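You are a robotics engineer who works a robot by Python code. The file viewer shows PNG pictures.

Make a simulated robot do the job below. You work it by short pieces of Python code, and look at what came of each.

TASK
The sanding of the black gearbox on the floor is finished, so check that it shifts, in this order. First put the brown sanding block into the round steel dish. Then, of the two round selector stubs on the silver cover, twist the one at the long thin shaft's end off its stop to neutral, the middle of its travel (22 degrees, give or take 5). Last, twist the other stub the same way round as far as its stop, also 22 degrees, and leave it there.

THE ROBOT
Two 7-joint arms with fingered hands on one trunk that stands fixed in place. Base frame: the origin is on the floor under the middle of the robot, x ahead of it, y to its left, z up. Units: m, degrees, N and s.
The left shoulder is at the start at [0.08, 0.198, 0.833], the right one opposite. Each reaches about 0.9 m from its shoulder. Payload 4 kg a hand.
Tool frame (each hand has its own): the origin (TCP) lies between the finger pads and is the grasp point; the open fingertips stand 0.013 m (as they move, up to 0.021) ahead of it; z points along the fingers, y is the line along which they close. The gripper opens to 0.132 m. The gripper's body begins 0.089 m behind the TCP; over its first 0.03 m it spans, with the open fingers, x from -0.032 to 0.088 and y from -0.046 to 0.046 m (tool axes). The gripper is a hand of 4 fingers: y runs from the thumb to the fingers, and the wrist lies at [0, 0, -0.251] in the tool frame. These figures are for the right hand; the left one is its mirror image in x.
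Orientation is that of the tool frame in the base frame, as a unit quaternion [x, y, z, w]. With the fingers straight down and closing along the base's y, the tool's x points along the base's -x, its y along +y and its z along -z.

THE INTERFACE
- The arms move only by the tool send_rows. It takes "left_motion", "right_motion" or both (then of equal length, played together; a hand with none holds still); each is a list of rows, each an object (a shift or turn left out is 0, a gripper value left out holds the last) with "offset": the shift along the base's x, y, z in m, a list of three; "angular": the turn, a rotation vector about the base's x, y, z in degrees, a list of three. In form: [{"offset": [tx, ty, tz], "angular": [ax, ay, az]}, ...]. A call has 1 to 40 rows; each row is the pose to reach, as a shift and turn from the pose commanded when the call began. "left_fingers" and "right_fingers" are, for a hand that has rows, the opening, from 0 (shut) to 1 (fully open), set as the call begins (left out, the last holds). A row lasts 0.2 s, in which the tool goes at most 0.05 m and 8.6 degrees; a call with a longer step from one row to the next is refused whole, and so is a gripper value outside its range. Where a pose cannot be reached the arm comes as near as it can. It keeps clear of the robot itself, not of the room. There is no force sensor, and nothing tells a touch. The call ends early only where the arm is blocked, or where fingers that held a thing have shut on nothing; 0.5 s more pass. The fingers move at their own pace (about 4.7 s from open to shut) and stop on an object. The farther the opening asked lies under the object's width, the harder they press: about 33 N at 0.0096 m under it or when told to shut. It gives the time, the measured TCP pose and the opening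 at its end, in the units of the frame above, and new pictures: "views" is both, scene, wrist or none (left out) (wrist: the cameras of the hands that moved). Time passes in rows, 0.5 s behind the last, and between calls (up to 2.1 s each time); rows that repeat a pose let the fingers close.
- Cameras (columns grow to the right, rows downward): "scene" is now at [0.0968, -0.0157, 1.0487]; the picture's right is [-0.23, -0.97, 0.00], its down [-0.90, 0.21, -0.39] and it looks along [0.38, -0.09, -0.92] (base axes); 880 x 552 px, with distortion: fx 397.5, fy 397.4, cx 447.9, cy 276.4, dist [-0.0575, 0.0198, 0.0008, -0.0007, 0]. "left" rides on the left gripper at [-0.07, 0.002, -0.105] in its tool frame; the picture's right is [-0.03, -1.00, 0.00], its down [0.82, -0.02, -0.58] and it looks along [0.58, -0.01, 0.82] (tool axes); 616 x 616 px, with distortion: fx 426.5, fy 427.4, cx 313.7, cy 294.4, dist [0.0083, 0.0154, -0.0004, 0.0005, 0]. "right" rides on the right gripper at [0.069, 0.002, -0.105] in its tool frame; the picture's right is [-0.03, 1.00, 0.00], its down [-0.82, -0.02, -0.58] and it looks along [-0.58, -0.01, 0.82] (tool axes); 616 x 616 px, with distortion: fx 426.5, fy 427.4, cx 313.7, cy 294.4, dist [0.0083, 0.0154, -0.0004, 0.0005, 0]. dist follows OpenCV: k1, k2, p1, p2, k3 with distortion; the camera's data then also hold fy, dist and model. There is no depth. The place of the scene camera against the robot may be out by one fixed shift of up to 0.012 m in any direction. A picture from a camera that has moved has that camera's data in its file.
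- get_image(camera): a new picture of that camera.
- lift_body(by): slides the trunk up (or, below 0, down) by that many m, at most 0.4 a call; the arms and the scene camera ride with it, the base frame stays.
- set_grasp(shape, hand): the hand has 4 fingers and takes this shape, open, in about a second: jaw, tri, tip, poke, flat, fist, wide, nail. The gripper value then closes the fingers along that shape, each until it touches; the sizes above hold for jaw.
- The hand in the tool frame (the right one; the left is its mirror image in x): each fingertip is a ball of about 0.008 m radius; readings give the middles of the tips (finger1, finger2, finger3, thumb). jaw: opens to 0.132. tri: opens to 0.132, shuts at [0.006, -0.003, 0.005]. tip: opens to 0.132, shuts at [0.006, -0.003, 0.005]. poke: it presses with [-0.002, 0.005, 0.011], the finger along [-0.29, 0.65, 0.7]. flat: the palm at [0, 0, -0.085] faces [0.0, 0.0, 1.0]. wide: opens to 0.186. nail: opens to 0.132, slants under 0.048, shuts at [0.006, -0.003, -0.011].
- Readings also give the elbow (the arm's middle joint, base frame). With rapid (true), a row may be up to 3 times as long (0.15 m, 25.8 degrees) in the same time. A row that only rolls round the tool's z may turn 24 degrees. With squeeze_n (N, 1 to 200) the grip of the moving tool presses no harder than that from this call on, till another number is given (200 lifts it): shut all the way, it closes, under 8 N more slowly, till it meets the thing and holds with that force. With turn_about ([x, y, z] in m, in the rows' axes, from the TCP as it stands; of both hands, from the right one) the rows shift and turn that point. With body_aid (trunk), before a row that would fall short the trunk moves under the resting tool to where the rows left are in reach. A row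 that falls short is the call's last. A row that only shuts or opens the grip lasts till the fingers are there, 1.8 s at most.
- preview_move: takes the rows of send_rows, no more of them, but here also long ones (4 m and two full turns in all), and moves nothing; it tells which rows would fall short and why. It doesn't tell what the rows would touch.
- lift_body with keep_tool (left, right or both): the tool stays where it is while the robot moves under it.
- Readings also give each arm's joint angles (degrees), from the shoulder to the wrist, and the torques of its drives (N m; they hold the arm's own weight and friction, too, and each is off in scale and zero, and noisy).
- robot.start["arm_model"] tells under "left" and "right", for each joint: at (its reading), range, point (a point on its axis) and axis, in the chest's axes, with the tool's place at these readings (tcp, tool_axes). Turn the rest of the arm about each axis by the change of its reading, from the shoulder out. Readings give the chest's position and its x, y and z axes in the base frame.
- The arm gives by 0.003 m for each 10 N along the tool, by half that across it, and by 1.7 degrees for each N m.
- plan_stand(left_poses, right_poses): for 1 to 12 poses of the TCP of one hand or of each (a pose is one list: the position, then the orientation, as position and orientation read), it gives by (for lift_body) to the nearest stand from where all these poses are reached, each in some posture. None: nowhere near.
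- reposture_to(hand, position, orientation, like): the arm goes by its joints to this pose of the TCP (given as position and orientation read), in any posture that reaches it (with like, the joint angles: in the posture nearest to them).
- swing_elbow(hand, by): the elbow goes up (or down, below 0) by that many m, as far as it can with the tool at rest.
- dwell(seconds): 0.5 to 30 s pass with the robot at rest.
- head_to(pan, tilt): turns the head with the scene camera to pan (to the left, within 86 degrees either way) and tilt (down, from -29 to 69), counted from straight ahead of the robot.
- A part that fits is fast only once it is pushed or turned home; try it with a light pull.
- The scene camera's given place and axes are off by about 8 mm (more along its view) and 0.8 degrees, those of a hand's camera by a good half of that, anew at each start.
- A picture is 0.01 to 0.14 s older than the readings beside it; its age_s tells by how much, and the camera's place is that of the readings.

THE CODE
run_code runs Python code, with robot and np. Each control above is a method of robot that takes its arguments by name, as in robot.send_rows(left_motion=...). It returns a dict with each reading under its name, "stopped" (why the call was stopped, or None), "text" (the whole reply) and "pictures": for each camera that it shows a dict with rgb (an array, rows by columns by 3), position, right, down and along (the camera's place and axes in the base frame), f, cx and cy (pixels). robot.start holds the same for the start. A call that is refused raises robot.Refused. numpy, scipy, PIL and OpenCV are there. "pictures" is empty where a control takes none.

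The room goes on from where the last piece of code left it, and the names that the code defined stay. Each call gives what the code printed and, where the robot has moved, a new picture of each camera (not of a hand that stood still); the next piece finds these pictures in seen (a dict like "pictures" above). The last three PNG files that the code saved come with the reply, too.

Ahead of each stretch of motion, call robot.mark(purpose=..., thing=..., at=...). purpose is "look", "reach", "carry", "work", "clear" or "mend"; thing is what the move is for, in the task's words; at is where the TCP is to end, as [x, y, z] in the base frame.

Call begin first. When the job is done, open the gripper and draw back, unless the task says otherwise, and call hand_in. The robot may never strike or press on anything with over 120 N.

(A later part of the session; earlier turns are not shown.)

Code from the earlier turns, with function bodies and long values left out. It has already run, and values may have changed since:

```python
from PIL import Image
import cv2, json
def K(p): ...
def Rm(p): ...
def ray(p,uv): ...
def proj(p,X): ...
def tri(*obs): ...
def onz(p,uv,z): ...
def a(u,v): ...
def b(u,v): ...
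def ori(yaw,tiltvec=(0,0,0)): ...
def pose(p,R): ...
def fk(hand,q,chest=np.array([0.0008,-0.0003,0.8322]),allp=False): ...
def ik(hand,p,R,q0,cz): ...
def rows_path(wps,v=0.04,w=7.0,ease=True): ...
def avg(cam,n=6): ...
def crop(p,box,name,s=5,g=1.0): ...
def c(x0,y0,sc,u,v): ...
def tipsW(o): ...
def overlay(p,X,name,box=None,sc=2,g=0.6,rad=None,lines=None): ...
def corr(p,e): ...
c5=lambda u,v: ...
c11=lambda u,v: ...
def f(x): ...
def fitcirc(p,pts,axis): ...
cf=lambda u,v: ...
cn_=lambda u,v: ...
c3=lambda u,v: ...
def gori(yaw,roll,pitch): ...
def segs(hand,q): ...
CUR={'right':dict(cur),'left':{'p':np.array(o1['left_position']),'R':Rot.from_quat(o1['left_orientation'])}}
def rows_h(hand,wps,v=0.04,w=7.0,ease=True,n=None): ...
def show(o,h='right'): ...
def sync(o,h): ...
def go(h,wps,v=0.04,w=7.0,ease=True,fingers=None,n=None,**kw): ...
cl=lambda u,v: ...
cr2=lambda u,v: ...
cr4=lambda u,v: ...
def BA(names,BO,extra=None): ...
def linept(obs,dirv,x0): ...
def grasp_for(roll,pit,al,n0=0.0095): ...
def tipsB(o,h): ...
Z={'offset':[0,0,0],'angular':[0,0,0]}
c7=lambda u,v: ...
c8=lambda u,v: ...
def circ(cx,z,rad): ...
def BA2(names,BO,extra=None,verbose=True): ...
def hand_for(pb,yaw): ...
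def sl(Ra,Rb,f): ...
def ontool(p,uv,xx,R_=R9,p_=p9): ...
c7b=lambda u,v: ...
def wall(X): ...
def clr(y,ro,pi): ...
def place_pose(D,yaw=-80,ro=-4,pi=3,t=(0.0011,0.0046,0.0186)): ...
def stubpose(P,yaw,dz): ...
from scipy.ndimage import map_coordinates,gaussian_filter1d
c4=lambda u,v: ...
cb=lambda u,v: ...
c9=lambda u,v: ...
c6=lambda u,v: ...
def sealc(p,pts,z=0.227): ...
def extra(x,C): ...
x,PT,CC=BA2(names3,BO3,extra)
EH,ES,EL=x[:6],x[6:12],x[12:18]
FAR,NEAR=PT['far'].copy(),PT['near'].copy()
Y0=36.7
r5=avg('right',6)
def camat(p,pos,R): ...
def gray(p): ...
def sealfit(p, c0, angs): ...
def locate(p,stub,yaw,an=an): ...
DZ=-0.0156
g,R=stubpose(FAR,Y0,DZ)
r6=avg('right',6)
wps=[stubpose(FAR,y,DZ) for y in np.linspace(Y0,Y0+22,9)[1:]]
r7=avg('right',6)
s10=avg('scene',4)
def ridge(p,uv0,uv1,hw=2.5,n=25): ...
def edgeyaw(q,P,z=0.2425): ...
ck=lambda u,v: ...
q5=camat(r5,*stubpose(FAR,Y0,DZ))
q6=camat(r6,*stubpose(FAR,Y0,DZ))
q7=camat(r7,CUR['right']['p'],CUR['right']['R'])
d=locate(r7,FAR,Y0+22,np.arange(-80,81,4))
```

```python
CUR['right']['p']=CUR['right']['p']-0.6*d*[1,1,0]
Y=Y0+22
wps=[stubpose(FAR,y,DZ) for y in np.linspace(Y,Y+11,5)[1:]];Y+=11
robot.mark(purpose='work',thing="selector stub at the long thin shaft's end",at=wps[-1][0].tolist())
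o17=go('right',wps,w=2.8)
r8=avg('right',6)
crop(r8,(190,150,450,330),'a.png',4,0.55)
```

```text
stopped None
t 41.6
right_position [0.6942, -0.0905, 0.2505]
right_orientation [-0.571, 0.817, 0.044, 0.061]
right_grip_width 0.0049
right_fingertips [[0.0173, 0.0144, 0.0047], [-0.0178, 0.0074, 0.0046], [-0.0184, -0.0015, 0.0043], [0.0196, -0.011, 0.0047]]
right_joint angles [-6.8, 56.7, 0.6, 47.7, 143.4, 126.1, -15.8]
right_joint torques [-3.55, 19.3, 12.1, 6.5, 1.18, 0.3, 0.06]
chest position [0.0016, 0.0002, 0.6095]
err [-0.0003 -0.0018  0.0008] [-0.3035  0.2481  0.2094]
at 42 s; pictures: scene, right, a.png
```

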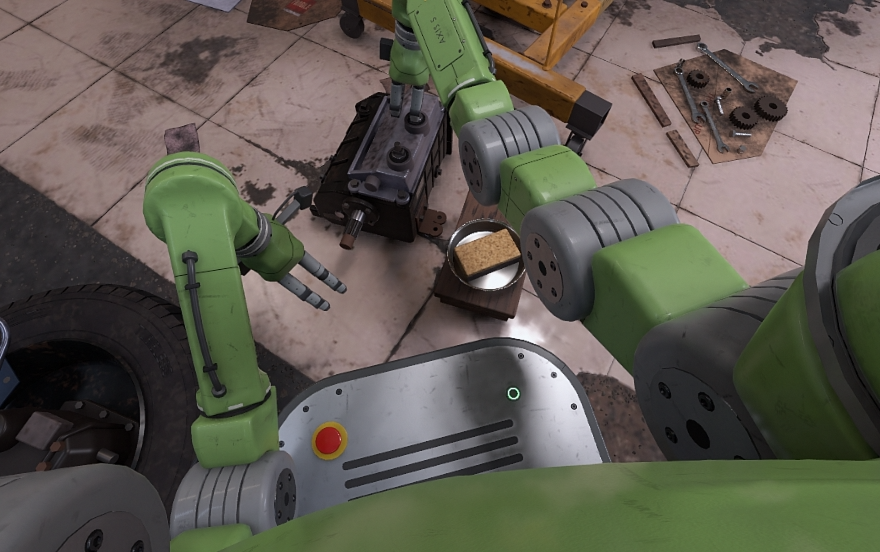

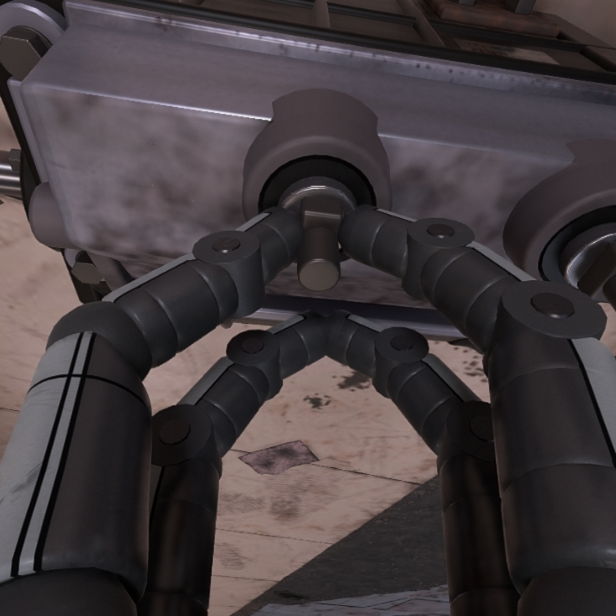

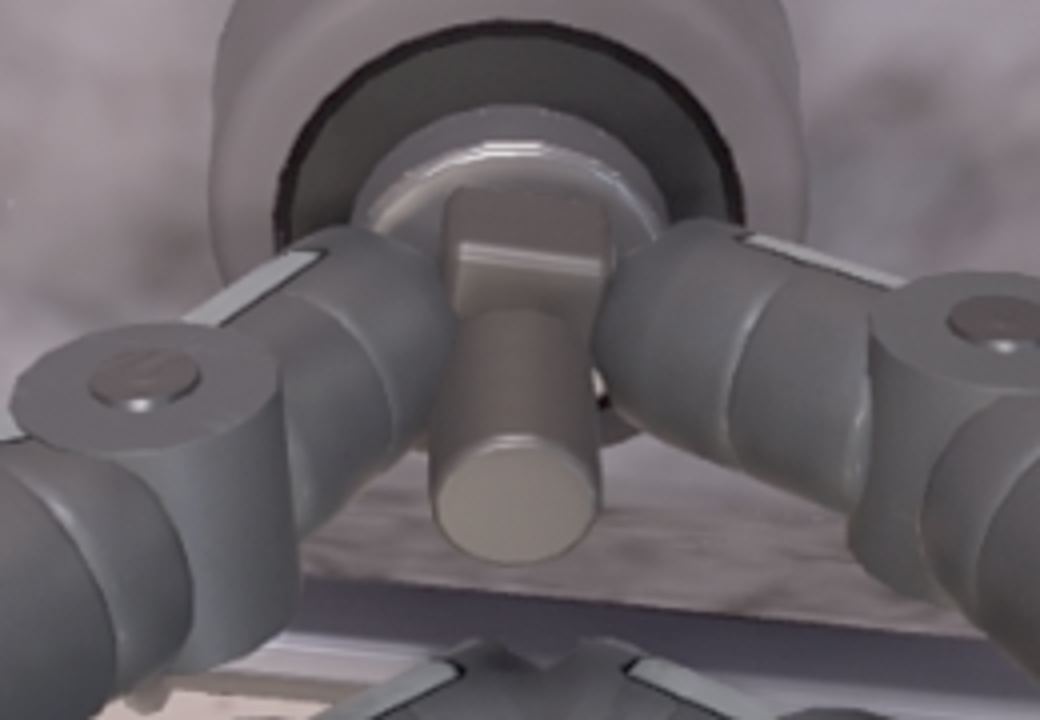

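```python
q8=camat(r8,CUR['right']['p'],CUR['right']['R'])
print('now',edgeyaw(q8,ridge(r8,ck(475,255),ck(590,269))),'cover',edgeyaw(q8,ridge(r8,(80,92),(260,117),4)+ridge(r8,(385,135),(560,160),4),0.21))
d=locate(r8,FAR,Y,np.arange(-80,81,4))
# near key from the earlier picture, against the cover in the same picture
q1=CC['r1']
for n,u0,u1 in [('near',cn_(272,577),cn_(556,552)),('near base',cn_(295,521),cn_(565,502)),('far',cf(347,530),cf(566,583))]:
    e=onz(q1,u1,0.2425)-onz(q1,u0,0.2425);print(n,np.degrees(np.arctan2(e[1],e[0])))
ql2=CC['l2']
e=onz(ql2,cl(834,668),0.234)-onz(ql2,cl(830,738),0.234);print('near l2',np.degrees(np.arctan2(e[1],e[0]))+90)
```

```text
now (np.float64(59.53), np.float64(0.021)) cover (np.float64(59.99), np.float64(0.314))
stub seen minus stub assumed [ 0.0005  0.0014 -0.0003] r 0.01821092123906897 4.3969271603472845e-05
near 62.96235596608959
near base 61.90272324310245
far 39.59137256567303
near l2 59.47576438350272
at 42 s; pictures: none, as the robot has not moved
```

```python
R=CUR['right']['R'];p=CUR['right']['p']
pre,Rn=stubpose(NEAR,60,0.026)
wps=[(p+[0,-0.0005,0.028],R,0.014),(p+[-0.008,0.004,0.042],sl(R,Rn,0.1),0.02),(pre+[0.012,-0.007,0.004],sl(R,Rn,0.9)),(pre,Rn,0.02)]
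rows=[Z,Z,Z]+rows_h('right',wps,v=0.028)
robot.mark(purpose='reach',thing='other selector stub',at=pre.tolist())
o18=robot.send_rows(right_motion=rows,right_fingers=0.26);show(o18)
if o18['stopped']: sync(o18,'right')
else: CUR['right']={'p':pre,'R':Rn}
print(np.array(o18['right_position'])-pre)
r9=avg('right',8)
d=locate(r9,NEAR,60)
crop(r9,(265,90,375,220),'a.png',8,0.55);crop(r9,(0,100,110,230),'b.png',8,0.55)
```

```text
stopped None
t 45.0
right_position [0.6158, -0.039, 0.2916]
right_orientation [-0.5, 0.863, 0.037, 0.067]
right_grip_width 0.0338
right_fingertips [[0.018, 0.0251, 0.0052], [-0.0177, 0.0245, 0.0054], [-0.0183, -0.025, 0.0046], [0.019, -0.0251, 0.0054]]
right_joint angles [-13.7, 34.2, 22.0, 66.8, 118.4, 157.9, -21.7]
right_joint torques [0.22, 17.09, 11.96, 6.15, 0.09, -0.07, 0.06]
chest position [0.0014, 0.0004, 0.6095]
[ 0.0006  0.0008 -0.0001]
stub seen minus stub assumed [-0.0001 -0.001  -0.0006] r 0.018191494045327626 3.689478287590826e-05
at 45 s; pictures: scene, right, a.png, b.png
```

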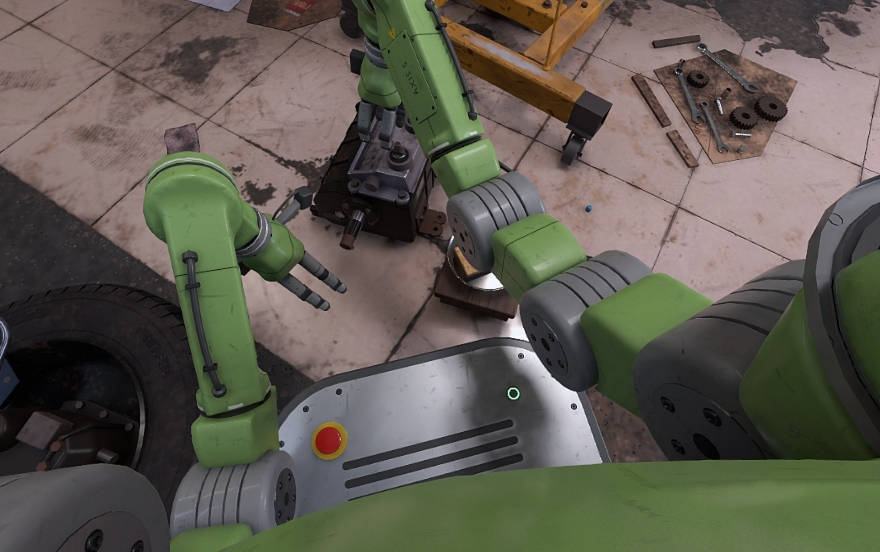

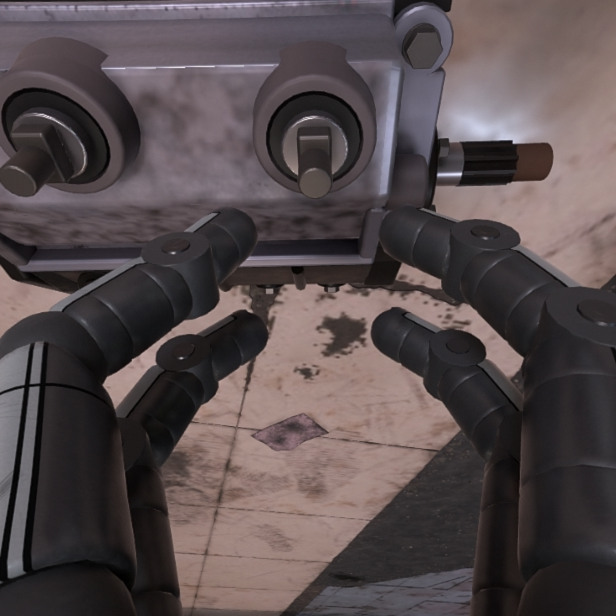

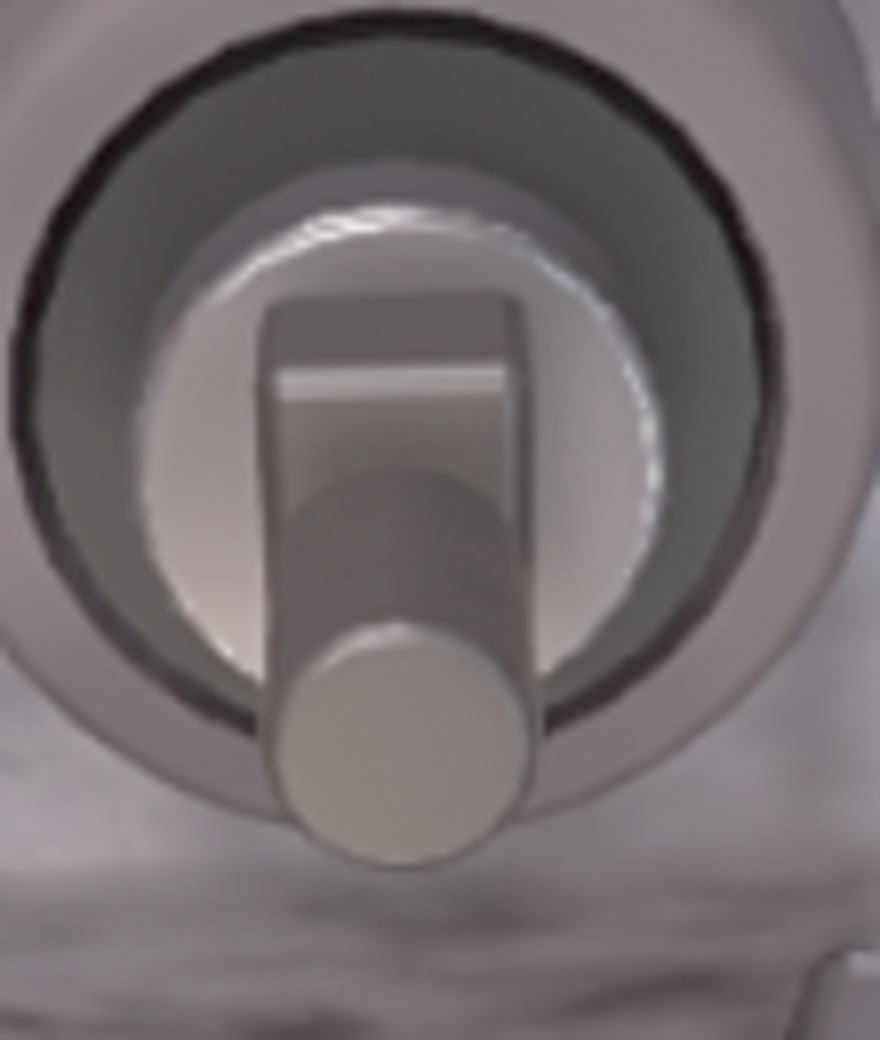

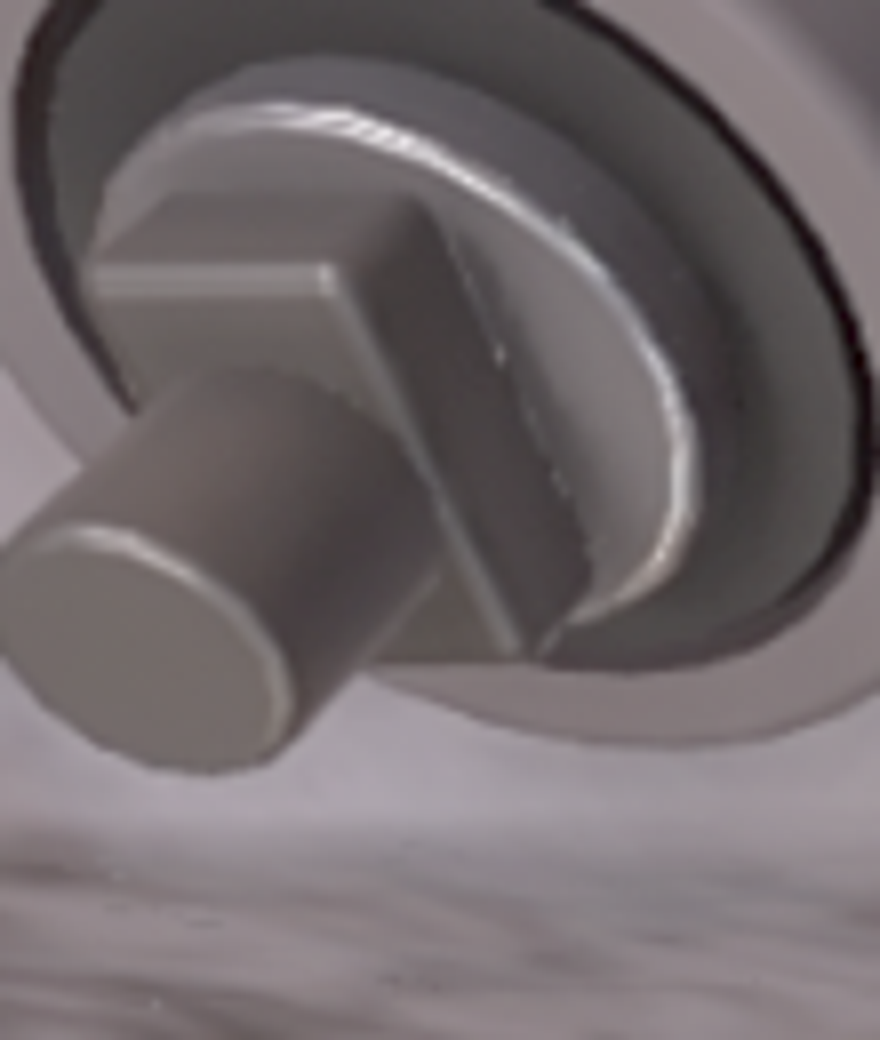

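```python
q9=camat(r9,CUR['right']['p'],CUR['right']['R'])
print('near',edgeyaw(q9,ridge(r9,c(265,90,8,295,384),c(265,90,8,490,379))),'far',edgeyaw(q9,ridge(r9,c(0,100,8,110,281),c(0,100,8,305,279))),'cover',edgeyaw(q9,ridge(r9,(110,69),(270,65),3)+ridge(r9,(352,63),(390,62),3),0.21))
CUR['right']['p']=CUR['right']['p']-d
Y=60;g,R=stubpose(NEAR,Y,DZ)
print(robot.preview_move(right_motion=rows_h('right',[stubpose(NEAR,y,DZ) for y in (60,70,80,90,100)],v=0.01))['text'])
robot.mark(purpose='reach',thing='other selector stub',at=g.tolist())
o19=go('right',[(g,R)],v=0.011)
r10=avg('right',4);d=locate(r10,NEAR,Y)
if np.linalg.norm(d)<0.003 and not o19['stopped']:
    CUR['right']['p']=CUR['right']['p']-d
    o20=go('right',[(g,R)],n=5,ease=False,fingers=0.0,squeeze_n=30)
    r11=avg('right',6);crop(r11,(190,150,450,330),'a.png',4,0.55);d=locate(r11,NEAR,Y,np.arange(-80,81,4))
```

```text
near (np.float64(61.04), np.float64(0.024)) far (np.float64(59.96), np.float64(0.009)) cover (np.float64(59.67), np.float64(0.42))
every row is in reach
right fingertips at the last pose, as now bent (base frame): [[0.582, -0.059, 0.242], [0.576, -0.024, 0.247], [0.625, -0.015, 0.247], [0.631, -0.051, 0.241]]
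stopped None
t 46.3
right_position [0.6156, -0.0399, 0.2488]
right_orientation [-0.5, 0.863, 0.038, 0.067]
right_grip_width 0.0338
right_fingertips [[0.018, 0.0251, 0.0052], [-0.0177, 0.0245, 0.0054], [-0.0183, -0.025, 0.0046], [0.019, -0.0251, 0.0054]]
right_joint angles [-13.5, 34.4, 13.8, 70.3, 127.7, 146.7, -12.9]
right_joint torques [-0.06, 16.51, 11.57, 6.32, 0.1, -0.12, 0.08]
chest position [0.0014, 0.0004, 0.6095]
err [ 0.0004 -0.0001 -0.0013] [-0.1861  0.0138  0.1674]
stub seen minus stub assumed [-0.0003  0.0008  0.0006] r 0.01834840034119507 5.139354085466633e-05
stopped None
t 49.3
right_position [0.6165, -0.0415, 0.2505]
right_orientation [-0.501, 0.862, 0.04, 0.067]
right_grip_width 0.0044
right_fingertips [[0.018, 0.014, 0.005], [-0.0176, 0.0055, 0.0038], [-0.0175, -0.0043, 0.0037], [0.019, -0.011, 0.0049]]
right_joint angles [-13.4, 34.4, 14.0, 70.2, 127.6, 147.2, -13.3]
right_joint torques [-0.63, 15.22, 11.0, 6.14, 0.23, 0.26, 0.08]
chest position [0.0015, 0.0004, 0.6095]
err [ 0.0013 -0.0017  0.0004] [0.0084 0.1158 0.3391]
stub seen minus stub assumed [ 0.0004  0.0004 -0.0002] r 0.018220291432572044 2.3633486838419972e-05
at 49 s; pictures: scene, right, a.png
```

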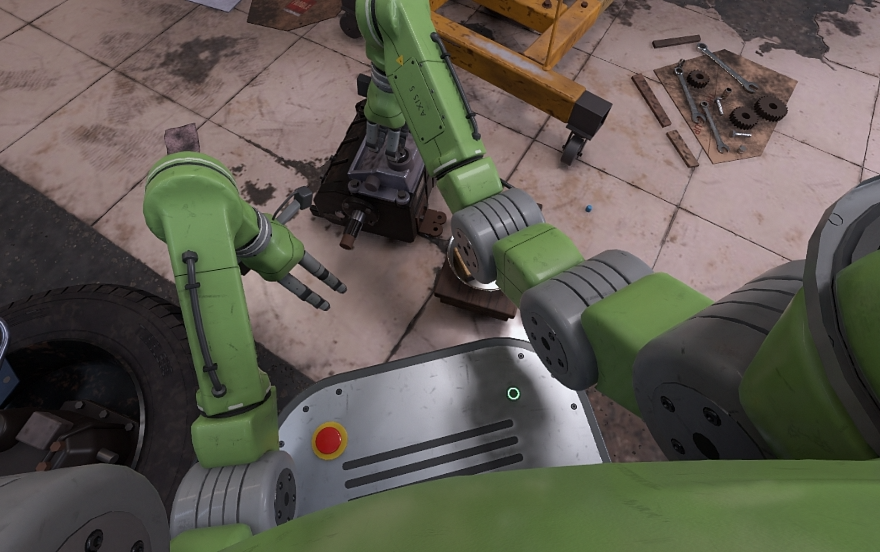

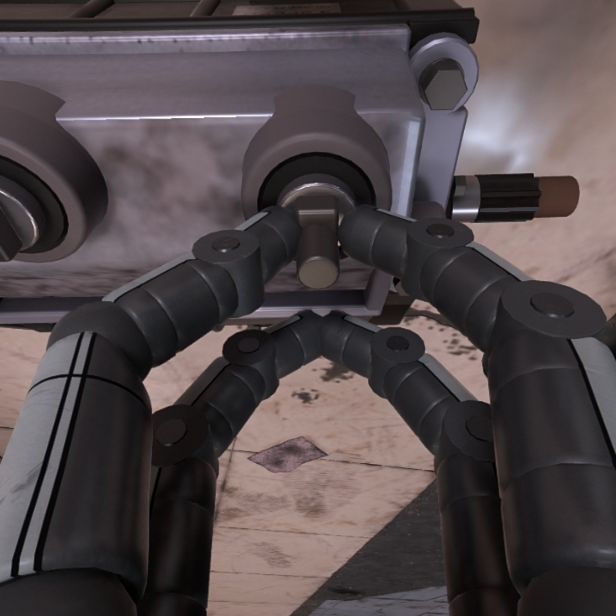

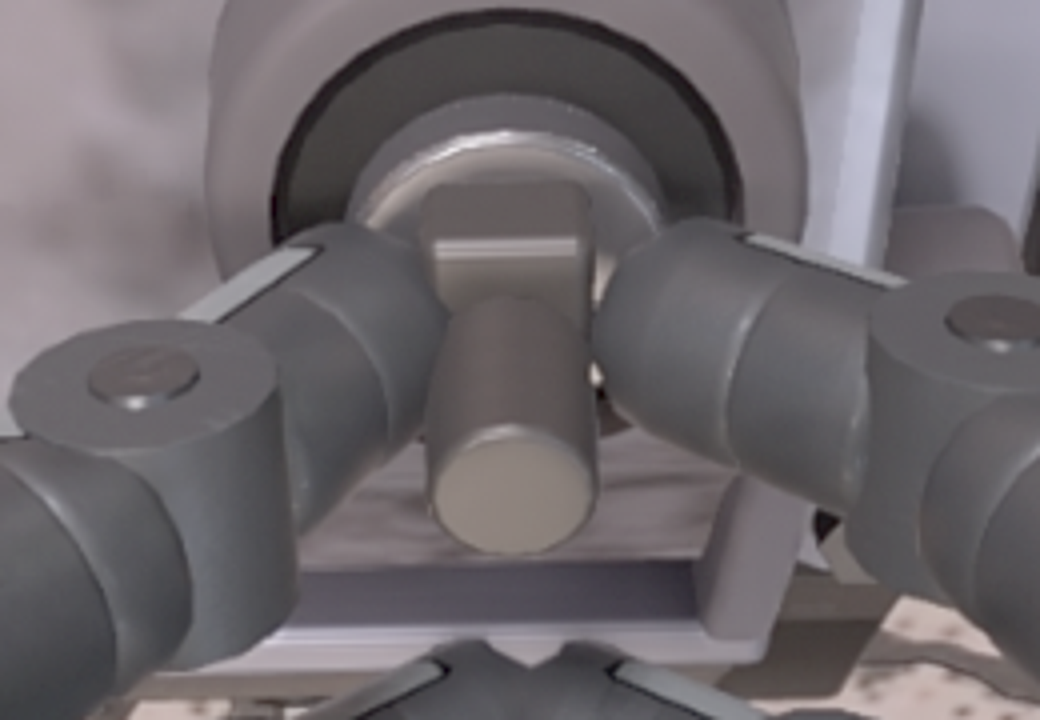

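```python
wps=[stubpose(NEAR,y,DZ) for y in np.linspace(Y,Y+36,13)[1:]];Y+=36
robot.mark(purpose='work',thing='other selector stub',at=wps[-1][0].tolist())
o21=go('right',wps,w=3.0)
r12=avg('right',6)
crop(r12,(190,150,450,330),'a.png',4,0.55)
```

```text
stopped None
t 52.4
right_position [0.6043, -0.0389, 0.2497]
right_orientation [0.741, -0.667, -0.057, -0.052]
right_grip_width 0.0045
right_fingertips [[0.0182, 0.0124, 0.0046], [-0.0176, 0.0055, 0.0038], [-0.0175, -0.0043, 0.0037], [0.021, -0.0109, 0.0058]]
right_joint angles [-12.9, 33.7, 20.9, 61.0, 126.4, 151.6, -52.0]
right_joint torques [-1.06, 15.12, 11.5, 6.1, 0.29, 0.42, -0.17]
chest position [0.0015, 0.0004, 0.6095]
err [-0.0006 -0.0013 -0.0004] [-0.1427 -0.0741  0.0124]
at 52 s; pictures: scene, right, a.png
```

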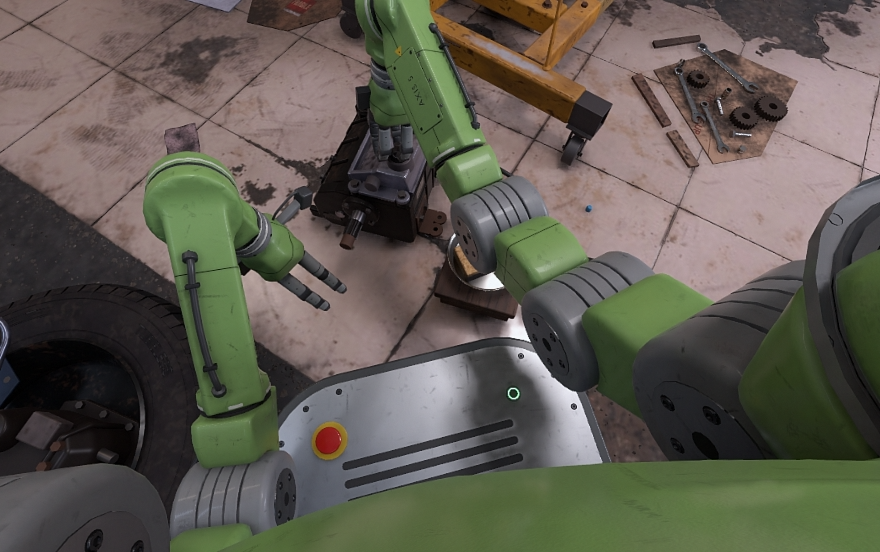

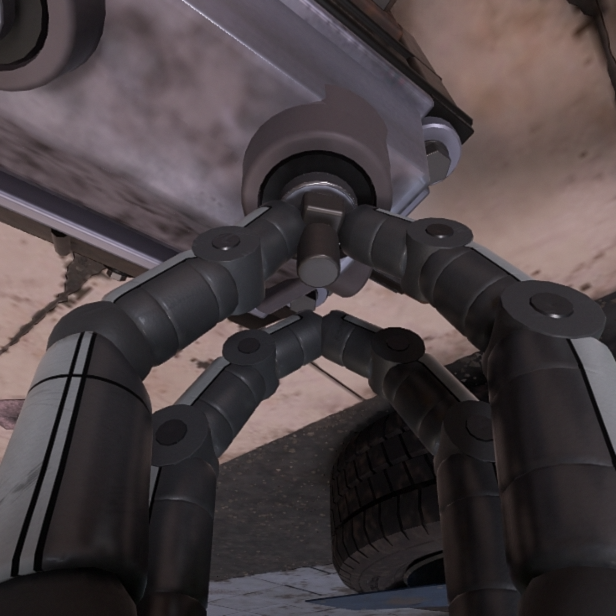

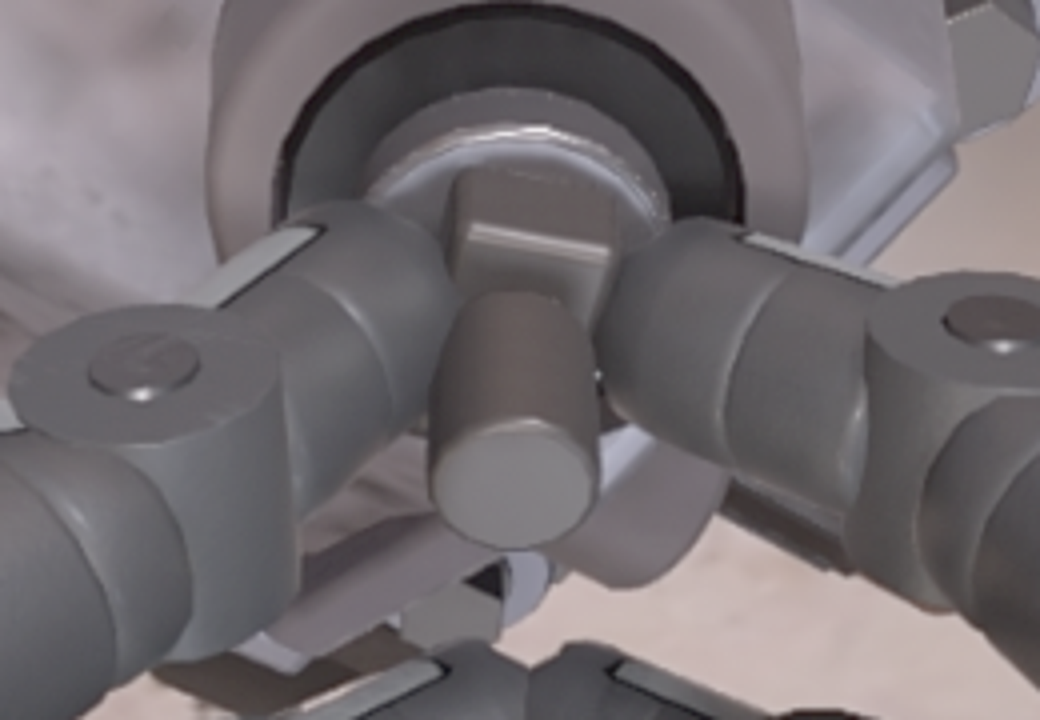

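```python
q12=camat(r12,CUR['right']['p'],CUR['right']['R'])
print('now',edgeyaw(q12,ridge(r12,ck(482,233),ck(595,254))),'cover',edgeyaw(q12,ridge(r12,(190,6),(295,86),3),0.21))
R=CUR['right']['R'];p=CUR['right']['p']
end=np.array([0.632,-0.085,0.335]);Re=gori(85,0,17)
wps=[(p+[0,0,0.028],R,0.014),(p+[0.002,-0.004,0.048],sl(R,Re,0.3),0.02),(end,Re)]
rows=[Z,Z,Z]+rows_h('right',wps,v=0.025)
print(robot.preview_move(right_motion=rows)['text'])
print(ik('right',end,Re,np.array(o21['right_joint angles']),0.603),proj(camat(r12,end,Re),[FAR,NEAR]))
```

```text
now (np.float64(82.27), np.float64(0.019)) cover (np.float64(59.66), np.float64(0.083))
every row is in reach
right fingertips at the last pose, as now bent (base frame): [[0.617, -0.099, 0.325], [0.628, -0.066, 0.336], [0.637, -0.067, 0.336], [0.641, -0.104, 0.324]]
(array([ -4.1,  36.5,  32.8,  52.8, 124.8, 164. , -55.5]), np.float64(0.0), np.float64(0.0)) [[162.6063 114.507 ]
 [377.0576 198.7782]]
at 52 s; pictures: scene
```

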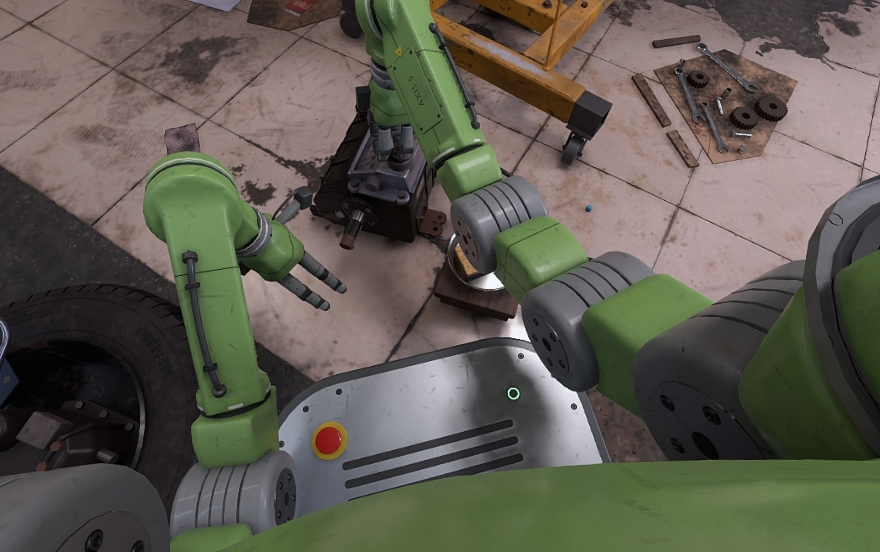

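```python
end=np.array([0.635,-0.14,0.355]);Re=gori(75,0,20)
wps=[(p+[0,0,0.028],R,0.014),(p+[0.002,-0.004,0.048],sl(R,Re,0.2),0.02),(end,Re)]
rows=[Z,Z,Z]+rows_h('right',wps,v=0.022)
pv=robot.preview_move(right_motion=rows)['text'];print(pv,proj(camat(r12,end,Re),[FAR,NEAR]))
if pv.startswith('every row is in reach'):
    robot.mark(purpose='clear',thing='other selector stub',at=end.tolist())
    o22=robot.send_rows(right_motion=rows,right_fingers=1.0);show(o22)
    r13=avg('right',8);s13=avg('scene',4)
    q13=corr(r13,EH)
    def topview(q,cx,name,half=0.075,hv=0.035,sc=8000):
        ax=np.array([np.cos(np.radians(-30.2)),np.sin(np.radians(-30.2)),0]);ay=np.array([-ax[1],ax[0],0])
        U,V=np.meshgrid(np.arange(-half,half,1/sc),-np.arange(-hv,hv,1/sc));uv=proj(q,cx+U.reshape(-1,1)*ax+V.reshape(-1,1)*ay).astype(np.float32)
        im=cv2.remap((255*(q['rgb']/255.)**0.55).astype(np.uint8),uv[:,0].reshape(U.shape),uv[:,1].reshape(U.shape),cv2.INTER_CUBIC);Image.fromarray(im).save(name)
    topview(q13,(FAR+NEAR)/2-[0,0,0.015],'a.png');topview(CC['r1'],(FAR+NEAR)/2-[0,0,0.015],'b.png')
    crop(s13,(300,60,560,330),'c.png',4,0.8)
```

```text
every row is in reach
right fingertips at the last pose, as now bent (base frame): [[0.618, -0.151, 0.344], [0.634, -0.121, 0.357], [0.643, -0.123, 0.357], [0.641, -0.16, 0.343]] [[234.5497 195.1055]
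 [403.6031 228.1614]]
stopped None
t 56.3
right_position [0.634, -0.14, 0.3548]
right_orientation [-0.602, 0.779, 0.105, 0.138]
right_grip_width 0.1315
right_fingertips [[0.0183, 0.0735, 0.0054], [-0.0183, 0.0738, 0.0052], [-0.0181, -0.0742, 0.0049], [0.0185, -0.0734, 0.0046]]
right_joint angles [2.7, 32.2, 39.8, 52.9, 126.9, 165.1, -51.7]
right_joint torques [0.27, 15.91, 12.21, 5.79, 0.13, 0.1, 0.01]
chest position [0.0015, 0.0002, 0.6095]
at 56 s; pictures: scene, right, a.png, b.png, c.png
```

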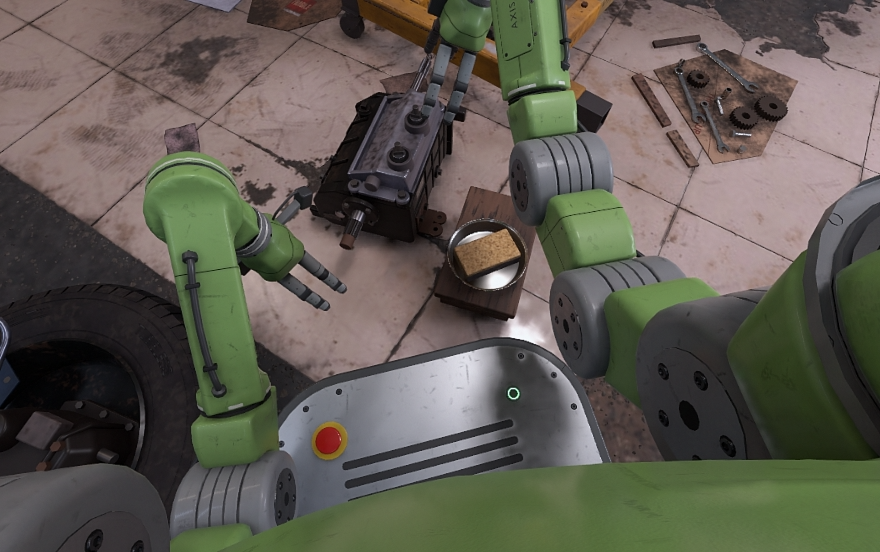

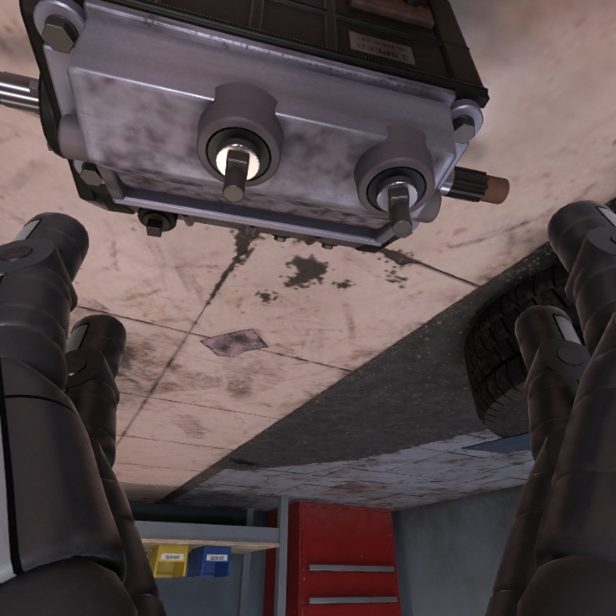

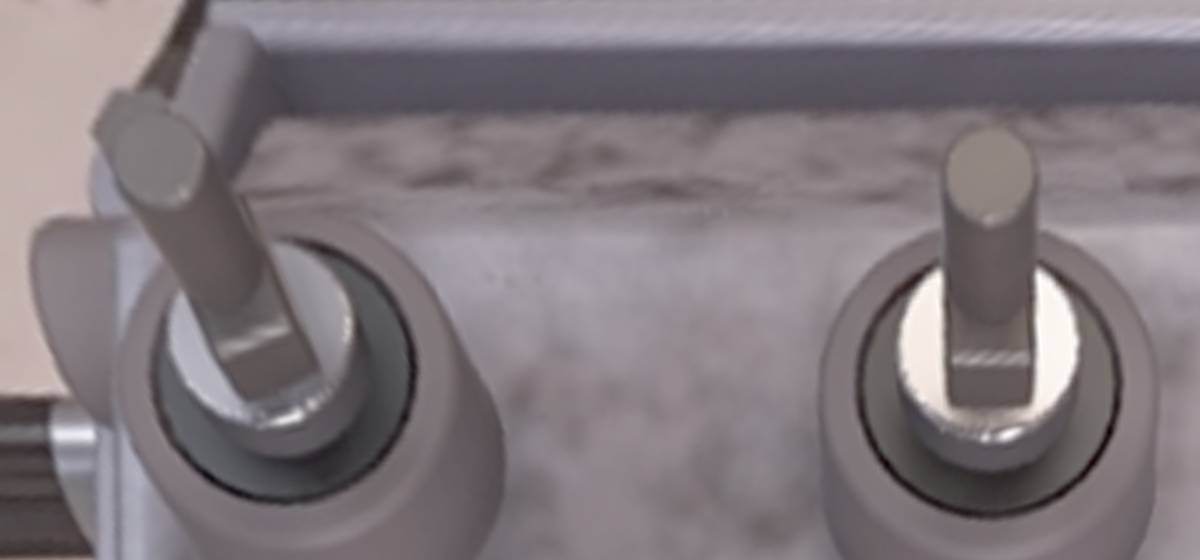

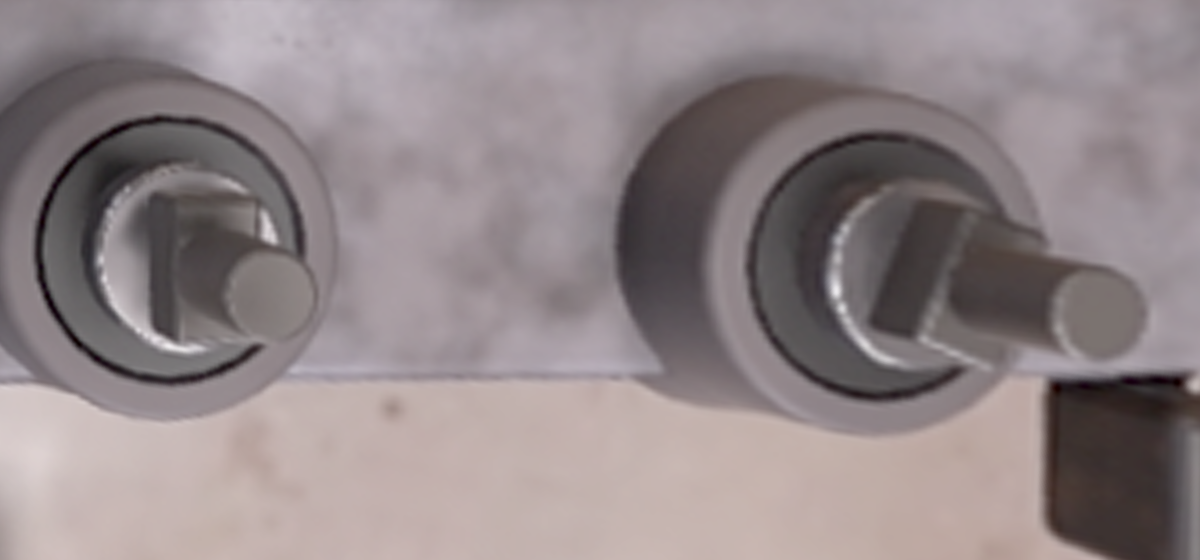

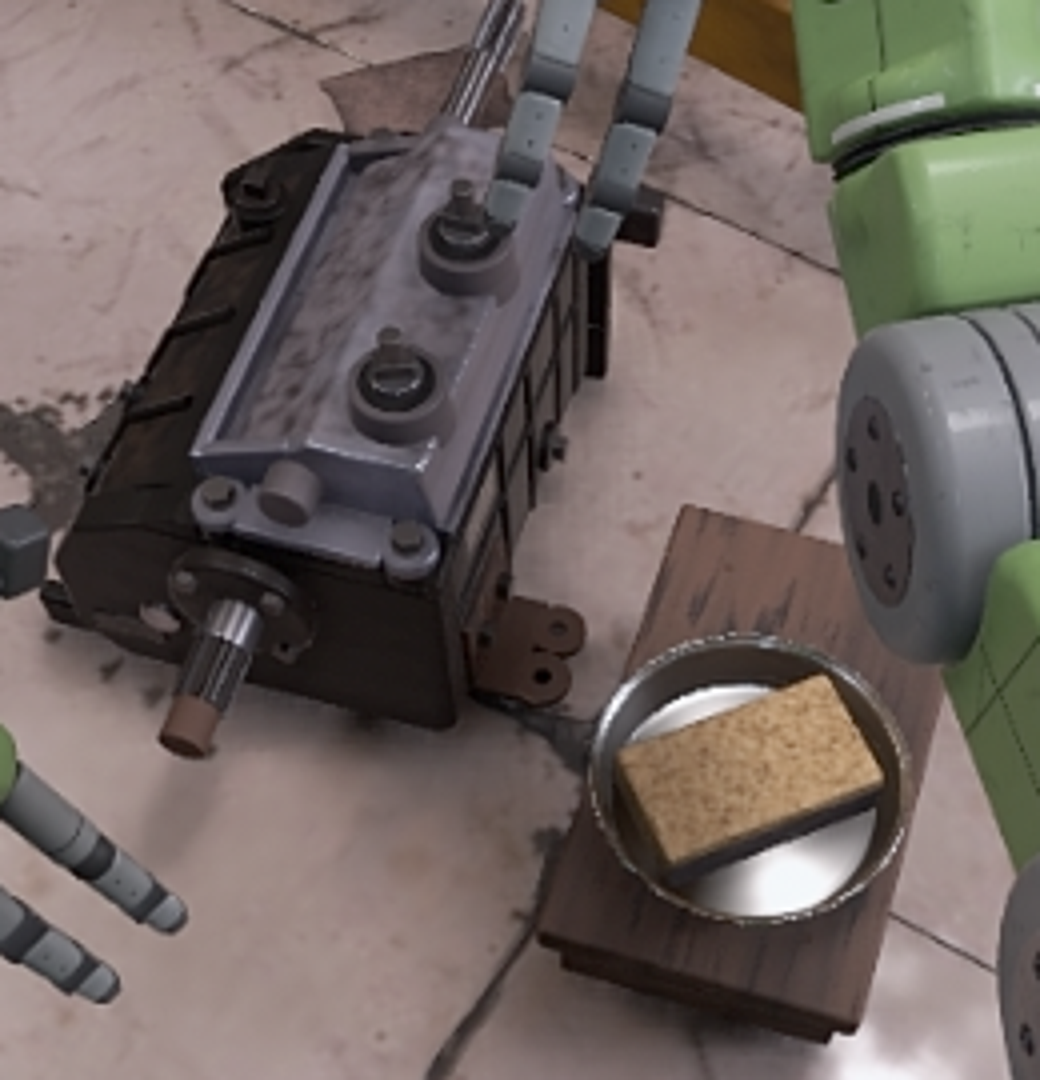

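```python
im=np.array(Image.open('a.png')).astype(float).mean(2)
def ang(p0,p1,kind):
    P=[]
    for u,v in np.linspace(p0,p1,30):
        vs=np.arange(v-14,v+14,.25);y=map_coordinates(im,[vs,np.full(len(vs),u)],order=1)
        y=gaussian_filter1d(y,14,order=kind,mode='nearest');P.append((u,vs[np.argmax(y)]))
    P=np.array(P);return round(-np.degrees(np.arctan(np.polyfit(P[:,0],P[:,1],1)[0])),1)
print('other stub',ang((228,350),(280,329),0),ang((252,401),(310,378),1),'thin-shaft stub',ang((958,358),(1020,358),0),ang((958,407),(1020,407),1),'cover',ang((330,48),(1150,38),0),ang((450,226),(900,222),1))
```

```text
other stub 21.8 24.5 thin-shaft stub 1.1 1.4 cover 0.6 0.3
at 56 s; pictures: none, as the robot has not moved
```

Request:
hand_in()

```text
Handed in.
```

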